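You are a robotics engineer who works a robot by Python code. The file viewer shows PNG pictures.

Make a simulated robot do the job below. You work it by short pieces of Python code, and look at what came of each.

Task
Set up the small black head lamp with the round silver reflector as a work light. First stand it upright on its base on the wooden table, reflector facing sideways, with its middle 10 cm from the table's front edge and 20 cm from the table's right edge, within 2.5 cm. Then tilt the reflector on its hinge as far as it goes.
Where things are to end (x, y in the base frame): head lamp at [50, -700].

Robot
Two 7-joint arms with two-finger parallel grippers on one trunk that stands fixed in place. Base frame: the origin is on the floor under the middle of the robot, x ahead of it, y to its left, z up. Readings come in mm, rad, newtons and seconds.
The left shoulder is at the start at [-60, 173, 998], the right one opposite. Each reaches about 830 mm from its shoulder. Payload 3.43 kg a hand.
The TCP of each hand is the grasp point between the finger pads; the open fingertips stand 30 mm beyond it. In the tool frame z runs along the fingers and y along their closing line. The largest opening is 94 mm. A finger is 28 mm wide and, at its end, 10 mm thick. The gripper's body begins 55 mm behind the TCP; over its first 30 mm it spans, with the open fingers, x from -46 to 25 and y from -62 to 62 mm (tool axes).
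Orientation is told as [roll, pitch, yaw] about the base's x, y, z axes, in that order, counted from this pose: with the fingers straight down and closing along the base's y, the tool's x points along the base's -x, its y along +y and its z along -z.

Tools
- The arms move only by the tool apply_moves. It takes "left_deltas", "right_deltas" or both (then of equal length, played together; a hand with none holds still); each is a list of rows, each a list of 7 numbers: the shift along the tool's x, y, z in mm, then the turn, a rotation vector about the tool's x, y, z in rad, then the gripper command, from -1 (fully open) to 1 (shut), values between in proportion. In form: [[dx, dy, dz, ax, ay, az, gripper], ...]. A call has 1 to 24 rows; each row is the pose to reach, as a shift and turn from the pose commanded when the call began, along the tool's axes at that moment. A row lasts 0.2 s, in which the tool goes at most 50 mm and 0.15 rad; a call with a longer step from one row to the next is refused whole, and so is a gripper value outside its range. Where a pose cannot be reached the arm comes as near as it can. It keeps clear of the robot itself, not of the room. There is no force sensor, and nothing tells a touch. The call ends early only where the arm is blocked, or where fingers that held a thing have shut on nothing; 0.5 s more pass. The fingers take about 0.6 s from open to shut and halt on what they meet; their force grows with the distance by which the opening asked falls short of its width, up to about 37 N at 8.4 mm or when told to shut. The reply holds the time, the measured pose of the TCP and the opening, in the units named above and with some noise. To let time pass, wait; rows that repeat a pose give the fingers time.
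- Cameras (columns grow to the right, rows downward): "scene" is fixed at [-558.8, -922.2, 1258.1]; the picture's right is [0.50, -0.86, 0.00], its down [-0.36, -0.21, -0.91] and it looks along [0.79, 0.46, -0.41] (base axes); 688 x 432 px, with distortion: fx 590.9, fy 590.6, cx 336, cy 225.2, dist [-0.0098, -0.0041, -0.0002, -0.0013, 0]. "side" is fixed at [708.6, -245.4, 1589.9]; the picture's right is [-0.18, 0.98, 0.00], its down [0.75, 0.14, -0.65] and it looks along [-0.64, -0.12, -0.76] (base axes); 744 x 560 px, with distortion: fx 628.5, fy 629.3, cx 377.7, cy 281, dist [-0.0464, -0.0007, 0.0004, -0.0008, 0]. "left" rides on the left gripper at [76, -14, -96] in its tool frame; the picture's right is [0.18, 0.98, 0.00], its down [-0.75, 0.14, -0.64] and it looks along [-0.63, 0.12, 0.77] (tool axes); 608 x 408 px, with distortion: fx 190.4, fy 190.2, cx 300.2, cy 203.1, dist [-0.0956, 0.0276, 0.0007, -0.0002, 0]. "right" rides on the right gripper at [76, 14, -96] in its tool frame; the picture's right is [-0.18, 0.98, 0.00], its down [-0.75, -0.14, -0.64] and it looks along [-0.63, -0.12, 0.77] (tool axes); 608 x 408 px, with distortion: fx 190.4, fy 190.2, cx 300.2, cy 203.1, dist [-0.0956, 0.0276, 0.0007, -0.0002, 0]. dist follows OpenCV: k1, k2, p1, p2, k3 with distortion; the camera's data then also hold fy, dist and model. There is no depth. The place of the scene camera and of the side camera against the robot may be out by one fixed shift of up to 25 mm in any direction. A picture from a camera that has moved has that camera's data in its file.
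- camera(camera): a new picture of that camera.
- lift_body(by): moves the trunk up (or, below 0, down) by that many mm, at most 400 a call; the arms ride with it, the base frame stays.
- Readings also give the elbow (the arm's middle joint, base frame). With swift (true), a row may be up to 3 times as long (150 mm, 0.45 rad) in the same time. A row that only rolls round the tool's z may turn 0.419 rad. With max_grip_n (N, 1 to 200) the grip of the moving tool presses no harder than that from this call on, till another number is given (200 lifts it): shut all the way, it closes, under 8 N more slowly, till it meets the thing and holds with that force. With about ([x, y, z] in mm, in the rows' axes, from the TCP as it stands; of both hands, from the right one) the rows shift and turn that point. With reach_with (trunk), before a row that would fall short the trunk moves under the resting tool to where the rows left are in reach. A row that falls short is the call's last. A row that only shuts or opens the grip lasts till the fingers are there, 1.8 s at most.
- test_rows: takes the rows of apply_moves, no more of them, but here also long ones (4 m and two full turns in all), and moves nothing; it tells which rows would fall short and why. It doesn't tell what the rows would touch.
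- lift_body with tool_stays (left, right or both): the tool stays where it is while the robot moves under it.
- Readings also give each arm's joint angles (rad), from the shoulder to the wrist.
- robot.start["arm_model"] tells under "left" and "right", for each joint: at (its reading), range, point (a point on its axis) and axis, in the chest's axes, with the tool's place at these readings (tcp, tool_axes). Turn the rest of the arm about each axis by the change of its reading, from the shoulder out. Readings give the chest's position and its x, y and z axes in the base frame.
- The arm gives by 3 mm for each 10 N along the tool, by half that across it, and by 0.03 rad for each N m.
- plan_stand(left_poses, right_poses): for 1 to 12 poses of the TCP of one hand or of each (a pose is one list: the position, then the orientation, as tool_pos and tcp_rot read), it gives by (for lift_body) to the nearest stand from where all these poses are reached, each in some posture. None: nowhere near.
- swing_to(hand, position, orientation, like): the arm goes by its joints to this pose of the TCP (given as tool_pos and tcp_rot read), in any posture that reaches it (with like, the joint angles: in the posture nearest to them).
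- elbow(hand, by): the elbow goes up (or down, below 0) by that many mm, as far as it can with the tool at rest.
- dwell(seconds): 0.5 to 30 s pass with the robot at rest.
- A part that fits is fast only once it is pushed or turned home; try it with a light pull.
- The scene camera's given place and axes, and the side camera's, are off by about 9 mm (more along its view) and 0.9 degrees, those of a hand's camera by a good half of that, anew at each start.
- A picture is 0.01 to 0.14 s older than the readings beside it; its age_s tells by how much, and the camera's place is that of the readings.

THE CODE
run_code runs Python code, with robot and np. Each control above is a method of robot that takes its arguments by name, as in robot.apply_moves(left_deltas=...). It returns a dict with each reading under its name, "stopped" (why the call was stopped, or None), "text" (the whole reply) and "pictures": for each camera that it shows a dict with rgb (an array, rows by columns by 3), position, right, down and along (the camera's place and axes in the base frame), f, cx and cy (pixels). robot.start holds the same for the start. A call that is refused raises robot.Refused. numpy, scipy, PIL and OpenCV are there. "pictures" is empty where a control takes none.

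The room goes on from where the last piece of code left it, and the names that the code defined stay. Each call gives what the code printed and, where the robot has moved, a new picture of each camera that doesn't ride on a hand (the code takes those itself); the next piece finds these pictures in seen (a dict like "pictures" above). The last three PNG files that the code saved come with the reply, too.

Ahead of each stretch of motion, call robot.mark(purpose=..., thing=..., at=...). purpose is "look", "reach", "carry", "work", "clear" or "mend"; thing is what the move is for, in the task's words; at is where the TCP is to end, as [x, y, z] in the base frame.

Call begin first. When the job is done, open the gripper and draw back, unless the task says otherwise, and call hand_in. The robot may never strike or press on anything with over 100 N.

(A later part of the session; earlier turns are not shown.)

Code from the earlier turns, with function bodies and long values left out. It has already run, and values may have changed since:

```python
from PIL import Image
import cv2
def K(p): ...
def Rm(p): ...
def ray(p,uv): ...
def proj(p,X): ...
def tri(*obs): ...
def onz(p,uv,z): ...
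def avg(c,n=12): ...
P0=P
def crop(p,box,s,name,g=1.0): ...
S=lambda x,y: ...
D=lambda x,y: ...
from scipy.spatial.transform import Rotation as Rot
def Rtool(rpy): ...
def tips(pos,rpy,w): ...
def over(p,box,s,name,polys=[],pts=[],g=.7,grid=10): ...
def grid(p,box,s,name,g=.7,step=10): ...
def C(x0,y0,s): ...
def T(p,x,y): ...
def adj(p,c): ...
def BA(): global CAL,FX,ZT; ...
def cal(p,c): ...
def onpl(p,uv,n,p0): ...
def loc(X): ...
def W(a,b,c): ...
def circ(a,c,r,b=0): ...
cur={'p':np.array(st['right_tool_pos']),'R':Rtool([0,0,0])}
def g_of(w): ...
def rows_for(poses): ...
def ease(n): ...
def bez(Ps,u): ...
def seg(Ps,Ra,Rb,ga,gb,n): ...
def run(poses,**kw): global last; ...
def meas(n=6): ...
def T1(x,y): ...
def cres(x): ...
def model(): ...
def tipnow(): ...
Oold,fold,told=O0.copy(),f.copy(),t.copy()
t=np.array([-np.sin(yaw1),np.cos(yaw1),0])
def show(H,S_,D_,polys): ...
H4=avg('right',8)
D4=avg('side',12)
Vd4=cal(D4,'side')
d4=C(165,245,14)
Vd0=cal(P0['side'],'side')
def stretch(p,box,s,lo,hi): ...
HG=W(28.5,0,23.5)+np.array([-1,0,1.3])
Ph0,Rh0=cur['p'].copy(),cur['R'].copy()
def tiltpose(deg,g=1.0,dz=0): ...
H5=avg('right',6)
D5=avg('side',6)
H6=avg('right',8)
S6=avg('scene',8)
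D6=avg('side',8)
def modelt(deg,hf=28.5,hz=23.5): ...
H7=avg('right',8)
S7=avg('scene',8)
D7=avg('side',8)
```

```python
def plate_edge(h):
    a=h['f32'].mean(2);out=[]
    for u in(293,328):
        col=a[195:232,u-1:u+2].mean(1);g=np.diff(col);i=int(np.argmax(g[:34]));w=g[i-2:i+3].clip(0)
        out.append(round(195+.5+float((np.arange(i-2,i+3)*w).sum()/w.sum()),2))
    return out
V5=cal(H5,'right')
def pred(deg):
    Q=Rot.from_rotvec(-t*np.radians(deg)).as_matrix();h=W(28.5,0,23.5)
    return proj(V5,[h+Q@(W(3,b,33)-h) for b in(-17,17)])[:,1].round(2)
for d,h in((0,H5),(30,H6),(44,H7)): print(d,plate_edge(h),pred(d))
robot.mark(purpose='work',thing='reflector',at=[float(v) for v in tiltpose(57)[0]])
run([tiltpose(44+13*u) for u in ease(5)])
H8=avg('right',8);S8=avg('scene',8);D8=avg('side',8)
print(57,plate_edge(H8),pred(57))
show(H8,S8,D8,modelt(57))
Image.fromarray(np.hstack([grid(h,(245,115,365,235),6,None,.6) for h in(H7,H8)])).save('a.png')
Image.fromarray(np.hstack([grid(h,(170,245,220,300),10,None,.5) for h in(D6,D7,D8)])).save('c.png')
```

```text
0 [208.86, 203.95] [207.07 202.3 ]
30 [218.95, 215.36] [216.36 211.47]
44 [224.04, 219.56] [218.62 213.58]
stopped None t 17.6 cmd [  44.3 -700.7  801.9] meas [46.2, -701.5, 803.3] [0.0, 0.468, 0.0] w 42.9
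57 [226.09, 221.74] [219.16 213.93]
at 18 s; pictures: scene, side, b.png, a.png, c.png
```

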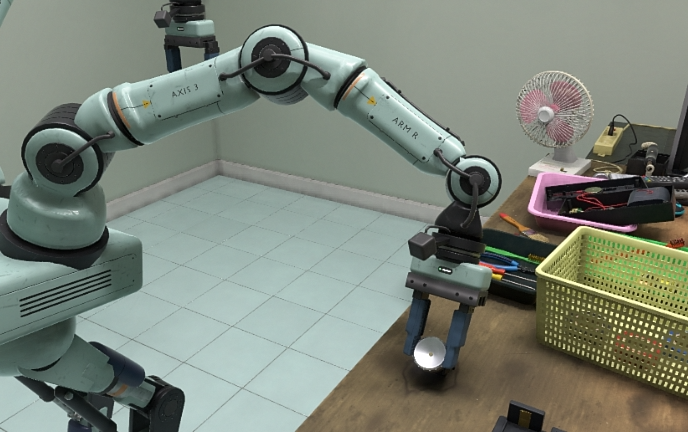

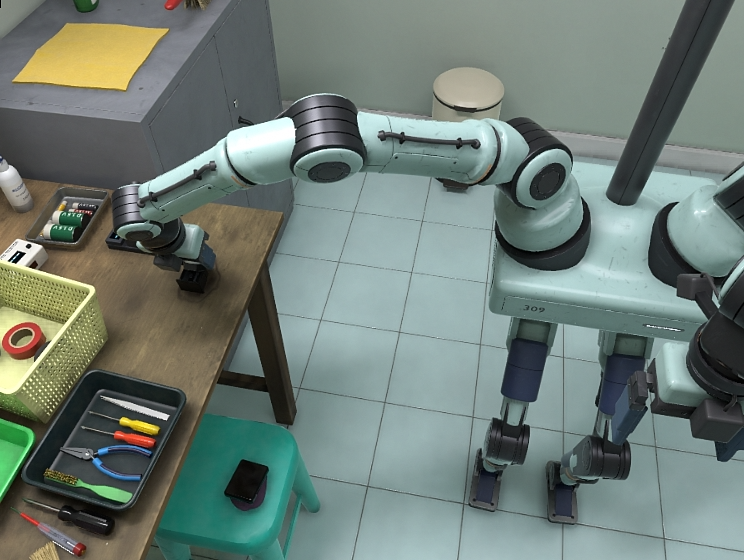

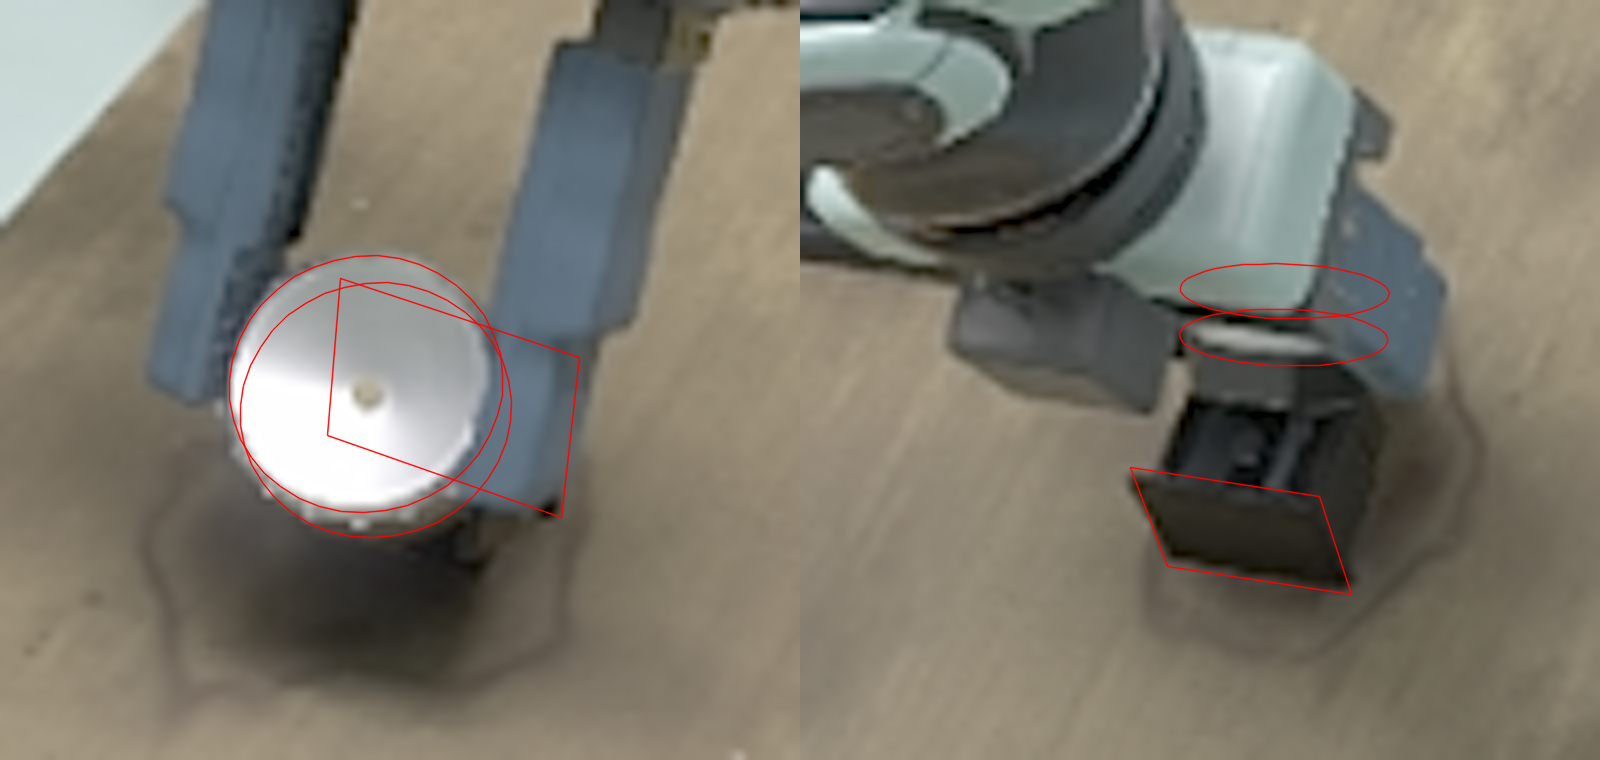

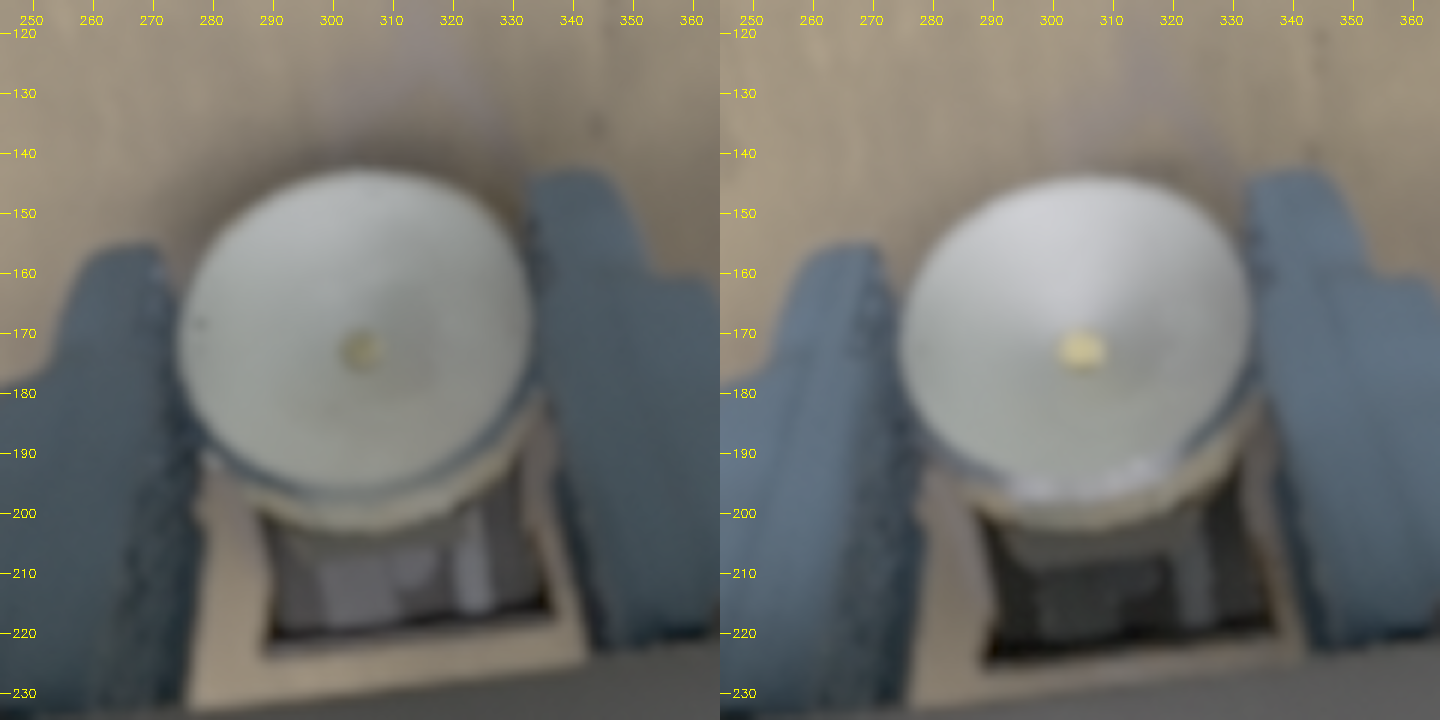

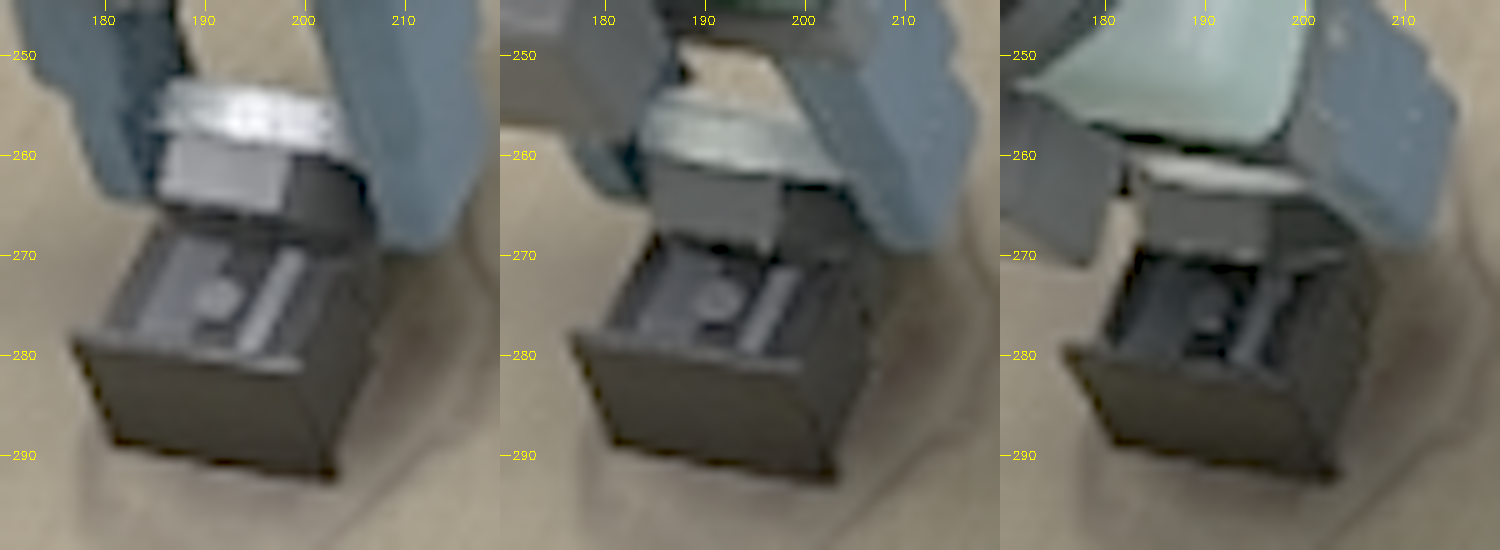

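```python
for d,h in((0,H5),(30,H6),(44,H7),(57,H8)):
    p,R,_=tiltpose(d)
    a=h['f32'].mean(2);col=a[135:152,303:310].mean(1);g=np.diff(col);i=int(np.argmax(g));w=g[i-2:i+3].clip(0)
    print(d,'cam err',(h['position']-(p+R@np.array([76,14,-96]))).round(1),'pitch',np.degrees(np.arctan2(-h['along'][2],h['along'][0])).round(2),'rim edge',(135.5+(np.arange(i-2,i+3)*w).sum()/w.sum()).round(2))
for d in(0,-2,-4,-6):
    Q=Rot.from_rotvec(t*np.radians(d)).as_matrix();h=W(52,0,24)
    print(d,proj(V5,[h+Q@(x-h) for x in(W(57,0,2),W(57,0,46),W(46,0,46),W(47,0,24))])[:,1].round(2))
c7=C(170-50,245,10);c8=C(170-100,245,10)
V=cal(D8,'side')
for nm,cc,top,bot in(('44',c7,(568,335),(612,445)),('57',c8,(1059,349),(1112,446))):
    A=loc(onpl(V,cc(*top),t,W(0,-21,0)));B=loc(onz(V,cc(*bot),ZT));A2=loc(onz(V,cc(*top),ZT+33));print(nm,A,A2,B)
Image.fromarray(np.hstack([grid(h,(400,325,460,400),8,None,.5) for h in(S6,S7,S8)])).save('a.png')
Image.fromarray(np.hstack([grid(h,(265,130,345,235),6,None,.5) for h in(H6,H7,H8)])).save('b.png')
```

```text
0 cam err [ 0.8  1.2 -0.5] pitch 20.6 rim edge 143.45
30 cam err [-0.8  1.1 -2.7] pitch 50.32 rim edge 143.4
44 cam err [-2.4  1.8 -2.5] pitch 64.35 rim edge 143.52
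57 cam err [ 0.9 -0.8  1.1] pitch 77.38 rim edge 144.64
0 [141.66 196.54 202.22 174.1 ]
-2 [142.13 195.84 202.11 174.3 ]
-4 [142.63 195.1  201.96 174.5 ]
-6 [143.16 194.32 201.77 174.7 ]
44 [  0.6 -21.   32.2] [  0.  -20.6  33. ] [  2.7 -21.9  -0. ]
57 [ -3.1 -21.   32.7] [ -3.3 -20.8  33. ] [  2.5 -21.8  -0. ]
at 18 s; pictures: a.png, b.png
```

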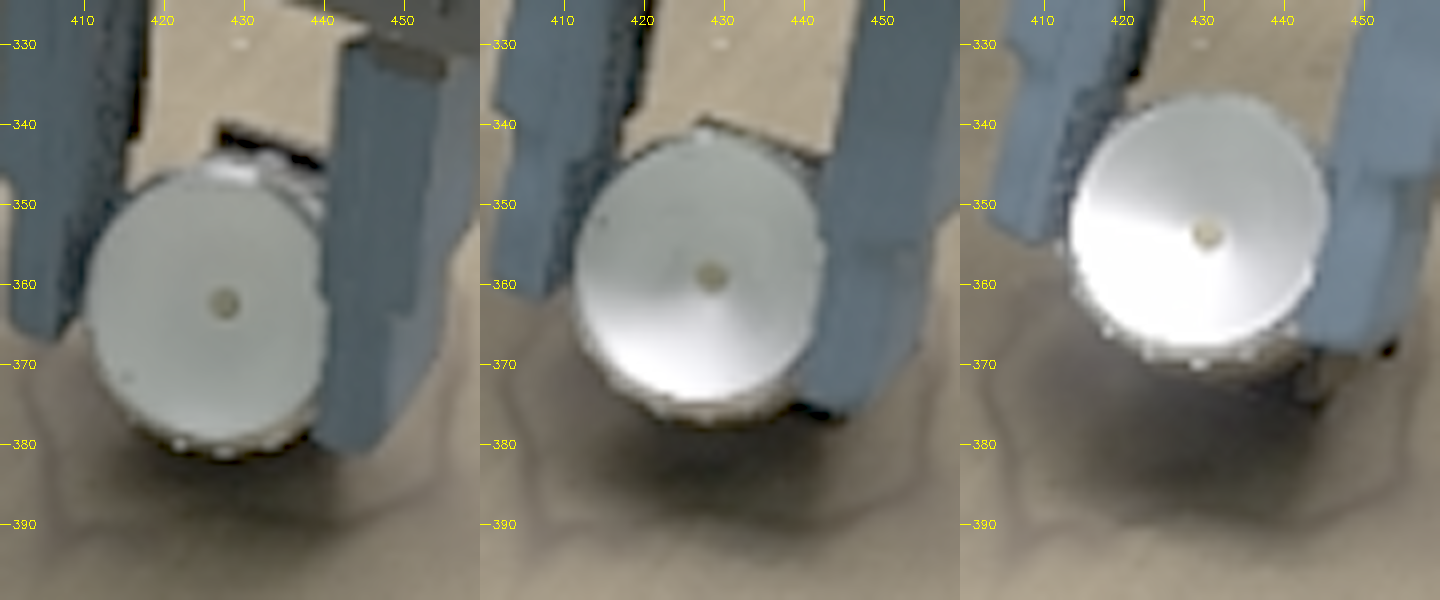

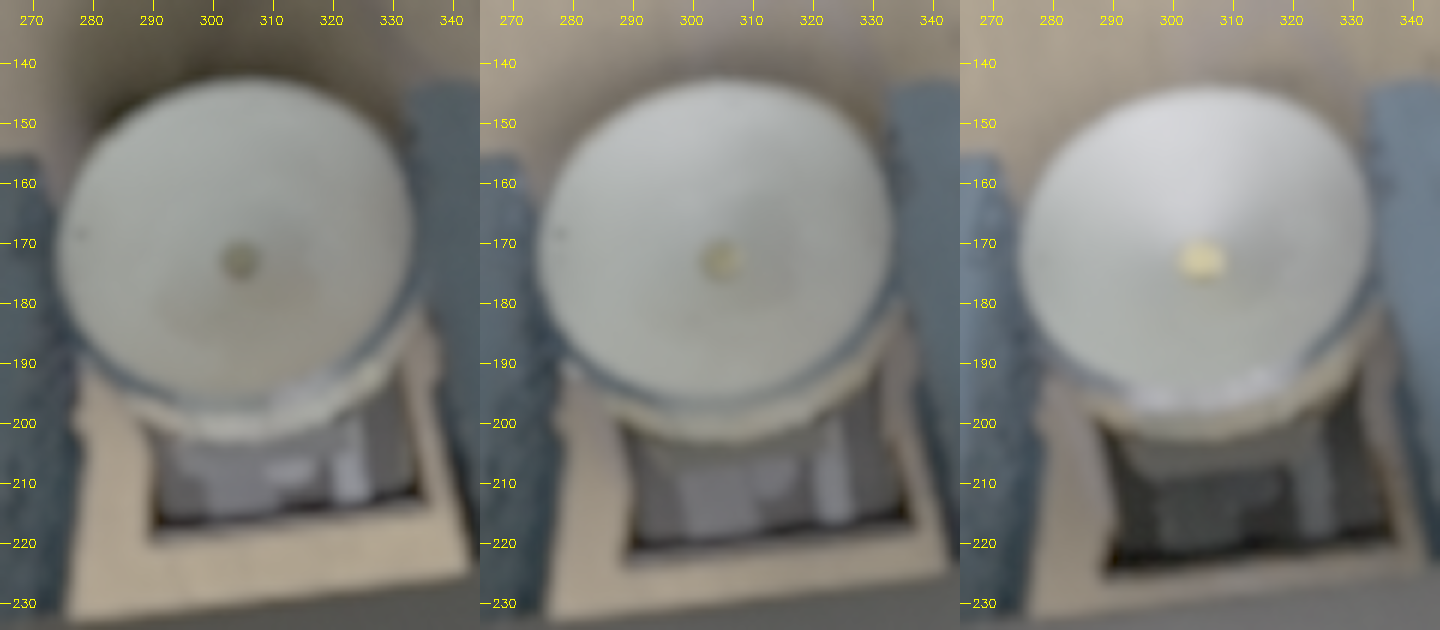

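```python
robot.mark(purpose='clear',thing='head lamp',at=[float(v) for v in tiltpose(52.5)[0]])
run([tiltpose(57-4.5*u) for u in ease(3)]+[tiltpose(52.5,g_of(68))])
H9=avg('right',8);S9=avg('scene',8);D9=avg('side',8)
show(H9,S9,D9,modelt(45))
Image.fromarray(np.hstack([grid(h,(245,115,365,235),6,None,.6) for h in(H7,H9)])).save('a.png')
Image.fromarray(np.hstack([grid(h,(170,245,220,300),10,None,.5) for h in(D7,D8,D9)])).save('c.png')
```

```text
stopped None t 18.7 cmd [  41.3 -700.7  801.6] meas [42.5, -701.1, 800.8] [0.001, 0.395, 0.002] w 68.0
at 19 s; pictures: scene, side, b.png, a.png, c.png
```

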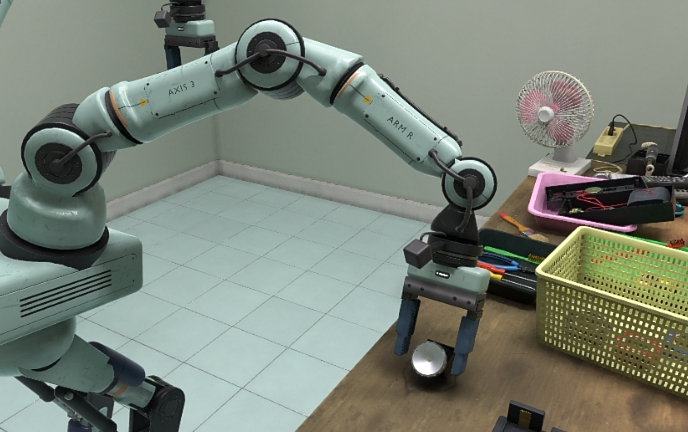

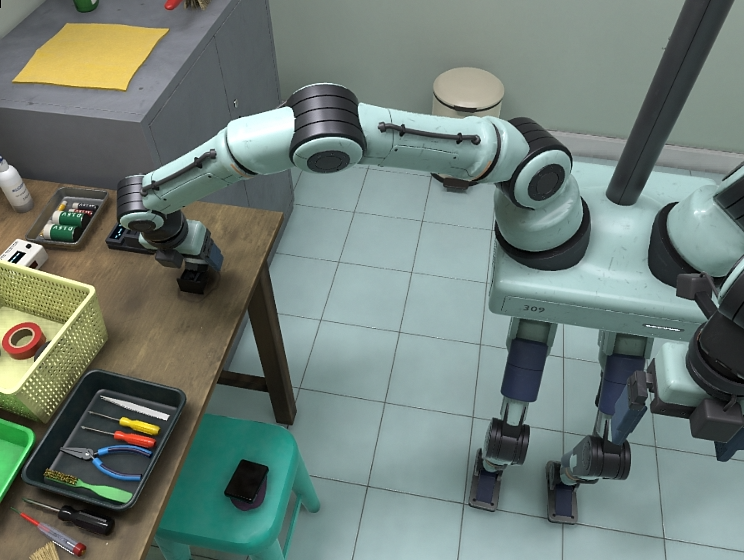

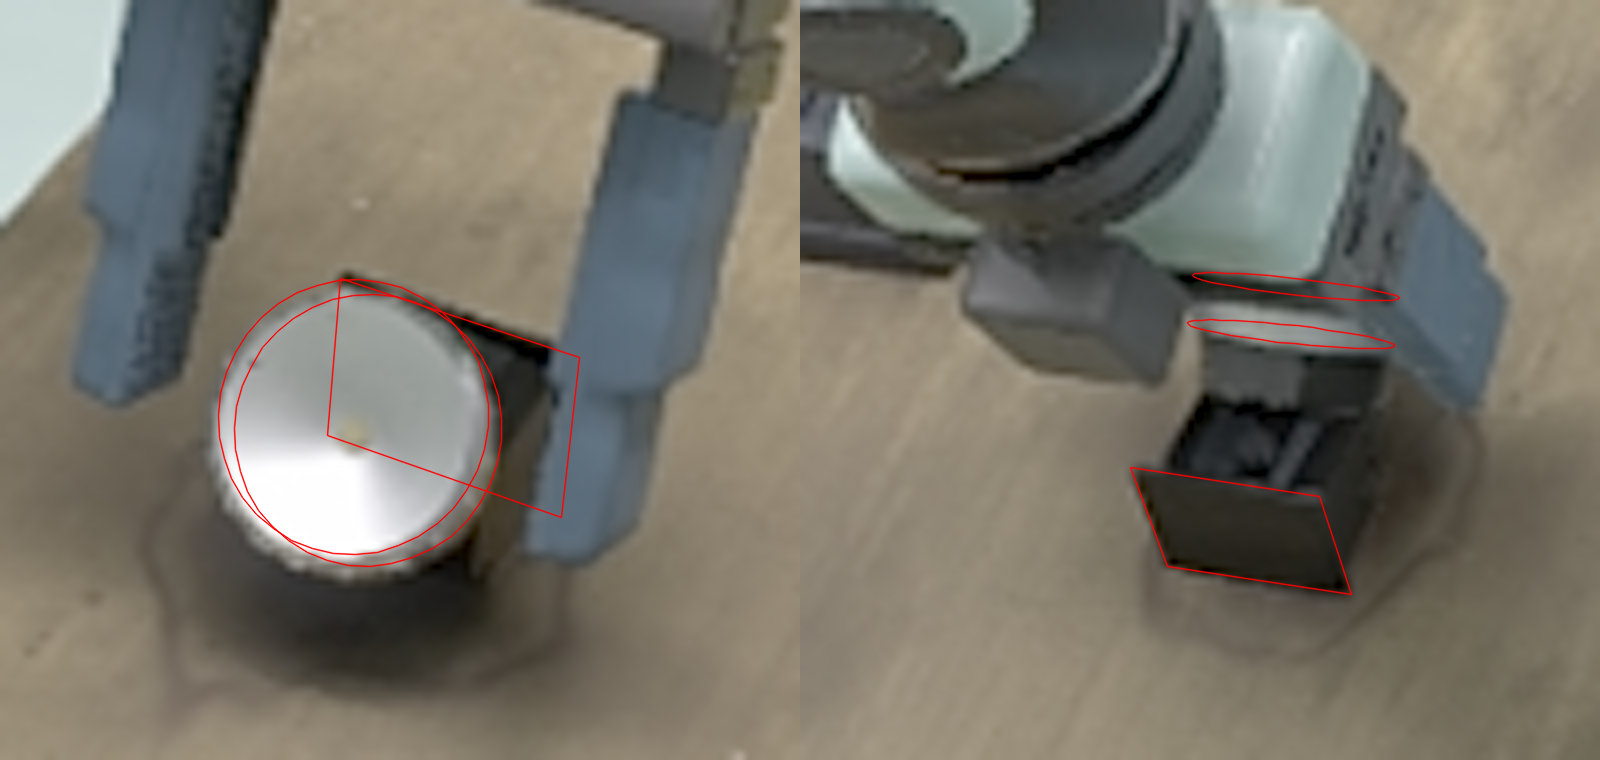

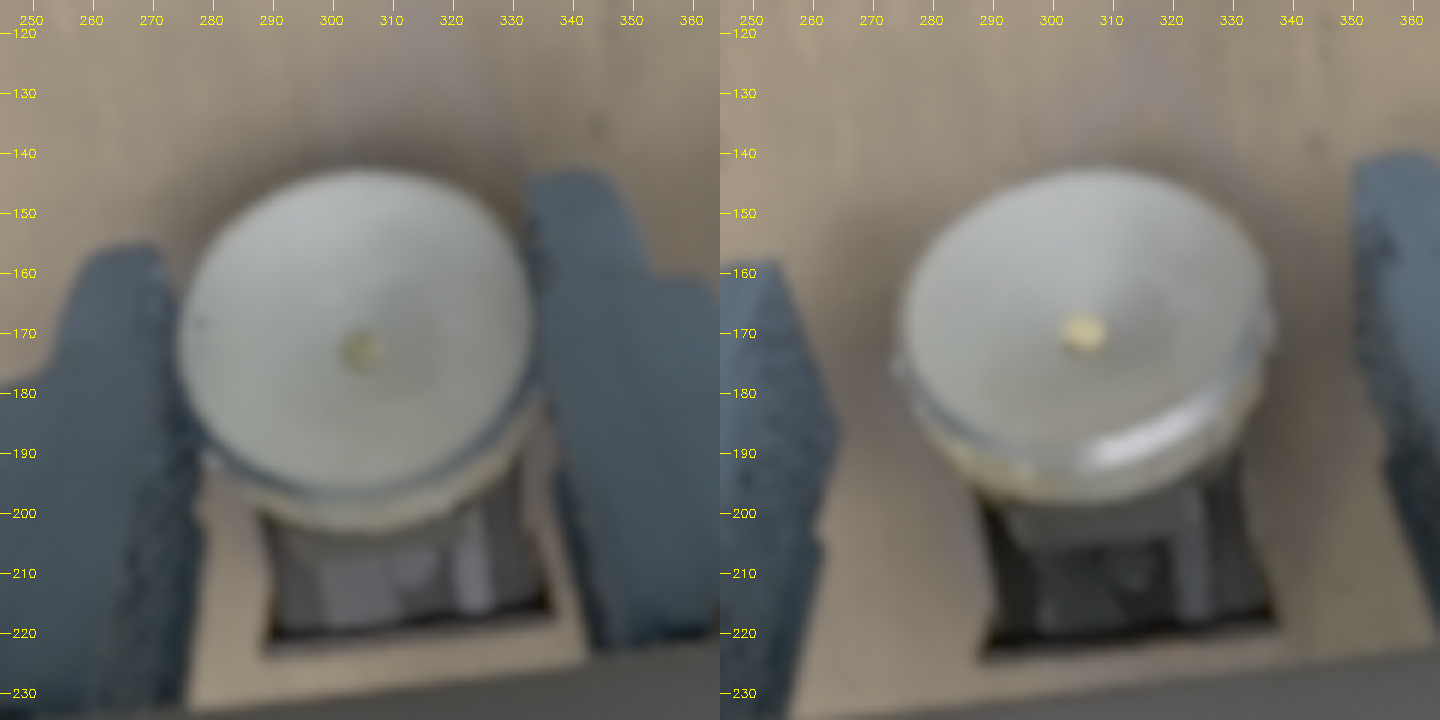

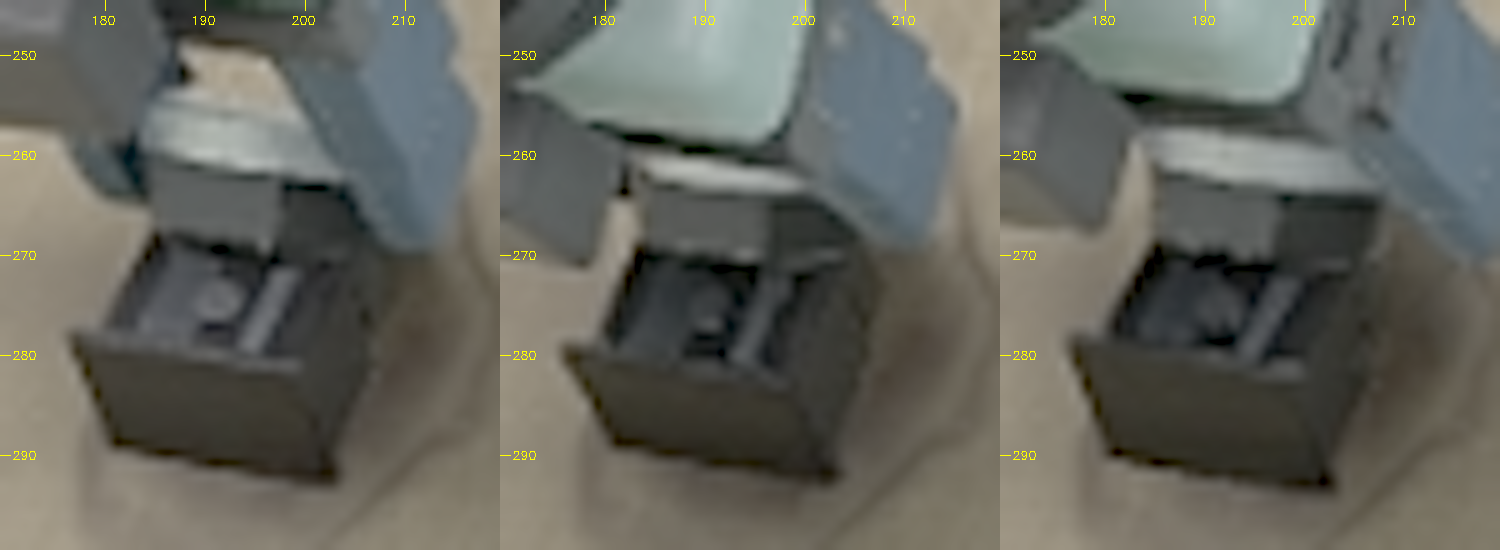

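```python
Pe=np.array([65.,-680,930]);Re=Rtool([0,np.radians(10),0])
robot.mark(purpose='clear',thing='head lamp',at=[float(v) for v in Pe])
run(seg([cur['p'],cur['p']-65*cur['R'][:,2],Pe],cur['R'],Re,cur['g'],-1,8))
HA=avg('right',8);SA=avg('scene',8);DA=avg('side',8)
show(HA,SA,DA,modelt(45))
over(cal(HA,'right'),(230,20,350,140),8,'a.png',modelt(45),g=.6)
Image.fromarray(np.hstack([grid(SA,(400,325,460,385),12,None,.55),grid(DA,(163,243,223,303),12,None,.55)])).save('c.png')
m=W(27,0,0);print('middle',m.round(1),'from front',round(-602.2-m[1],1),'from right',round(m[0]-FX['corner'][0],1))
```

```text
stopped None t 20.7 cmd [  65. -680.  930.] meas [65.3, -680.4, 929.3] [0.002, 0.177, 0.003] w 92.8
middle [  49.5 -701.   739.5] from front 98.8 from right 198.2
at 21 s; pictures: scene, side, b.png, a.png, c.png
```

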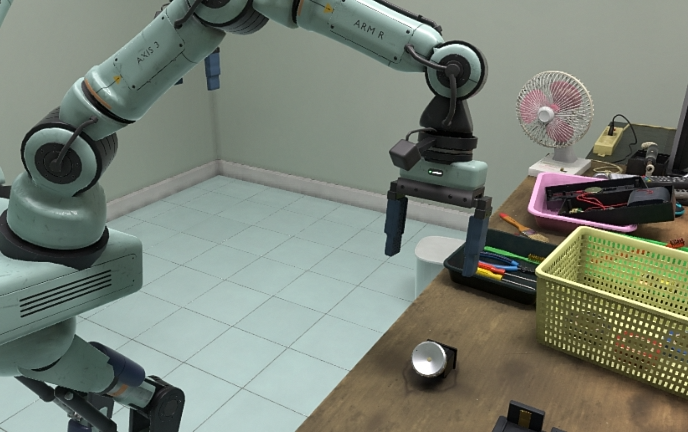

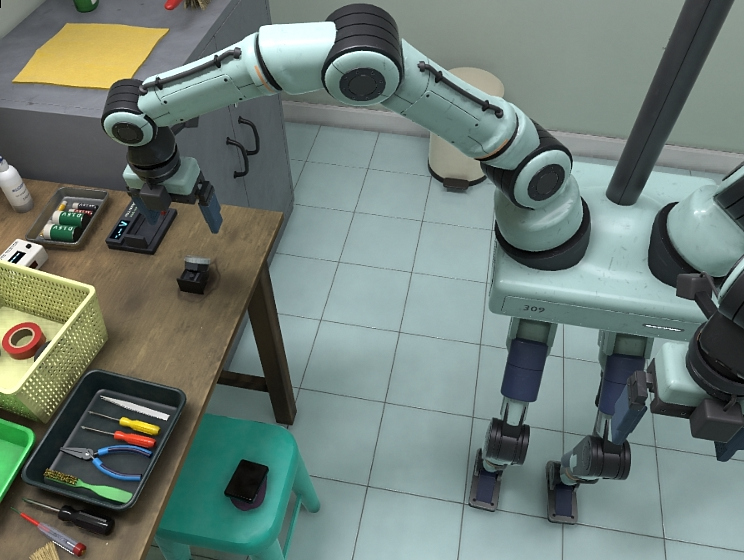

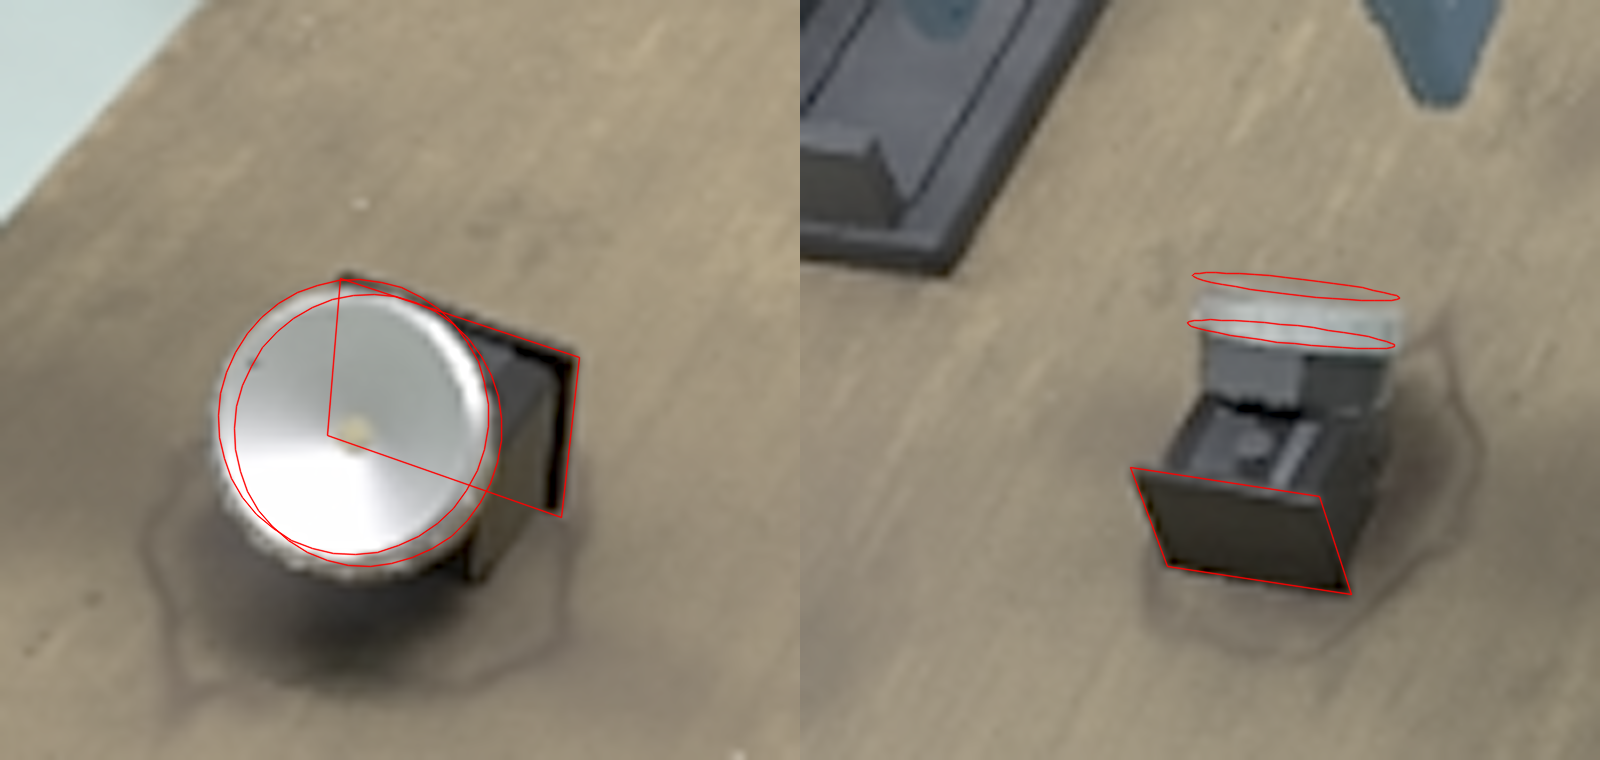

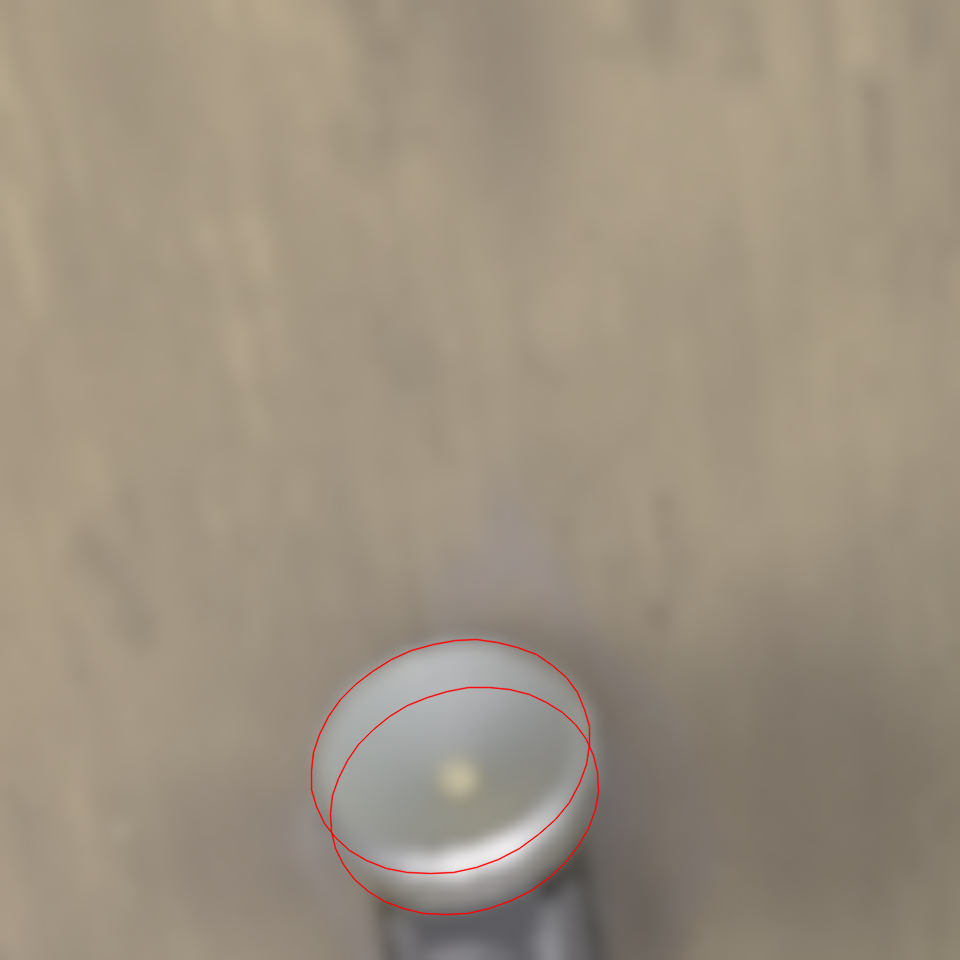

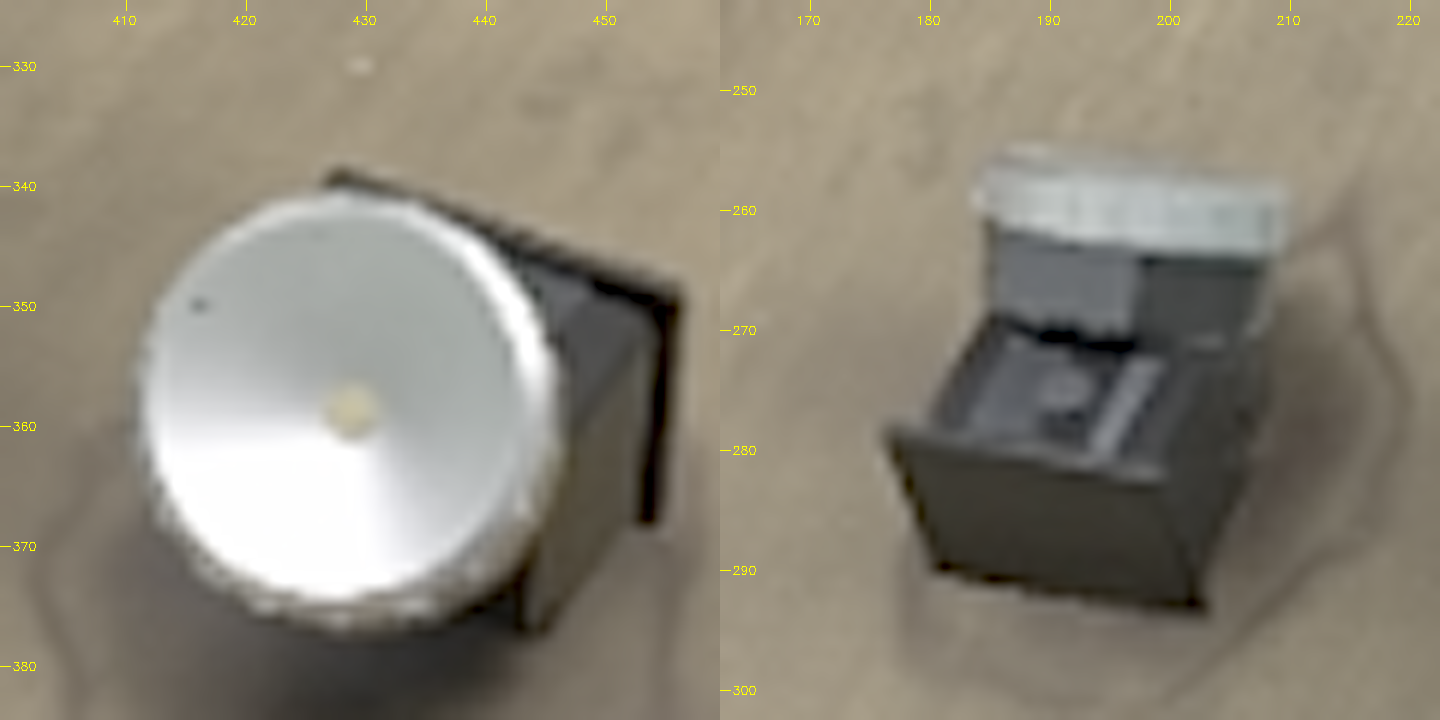

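Request:
hand_in()

```text
Handed in.
```

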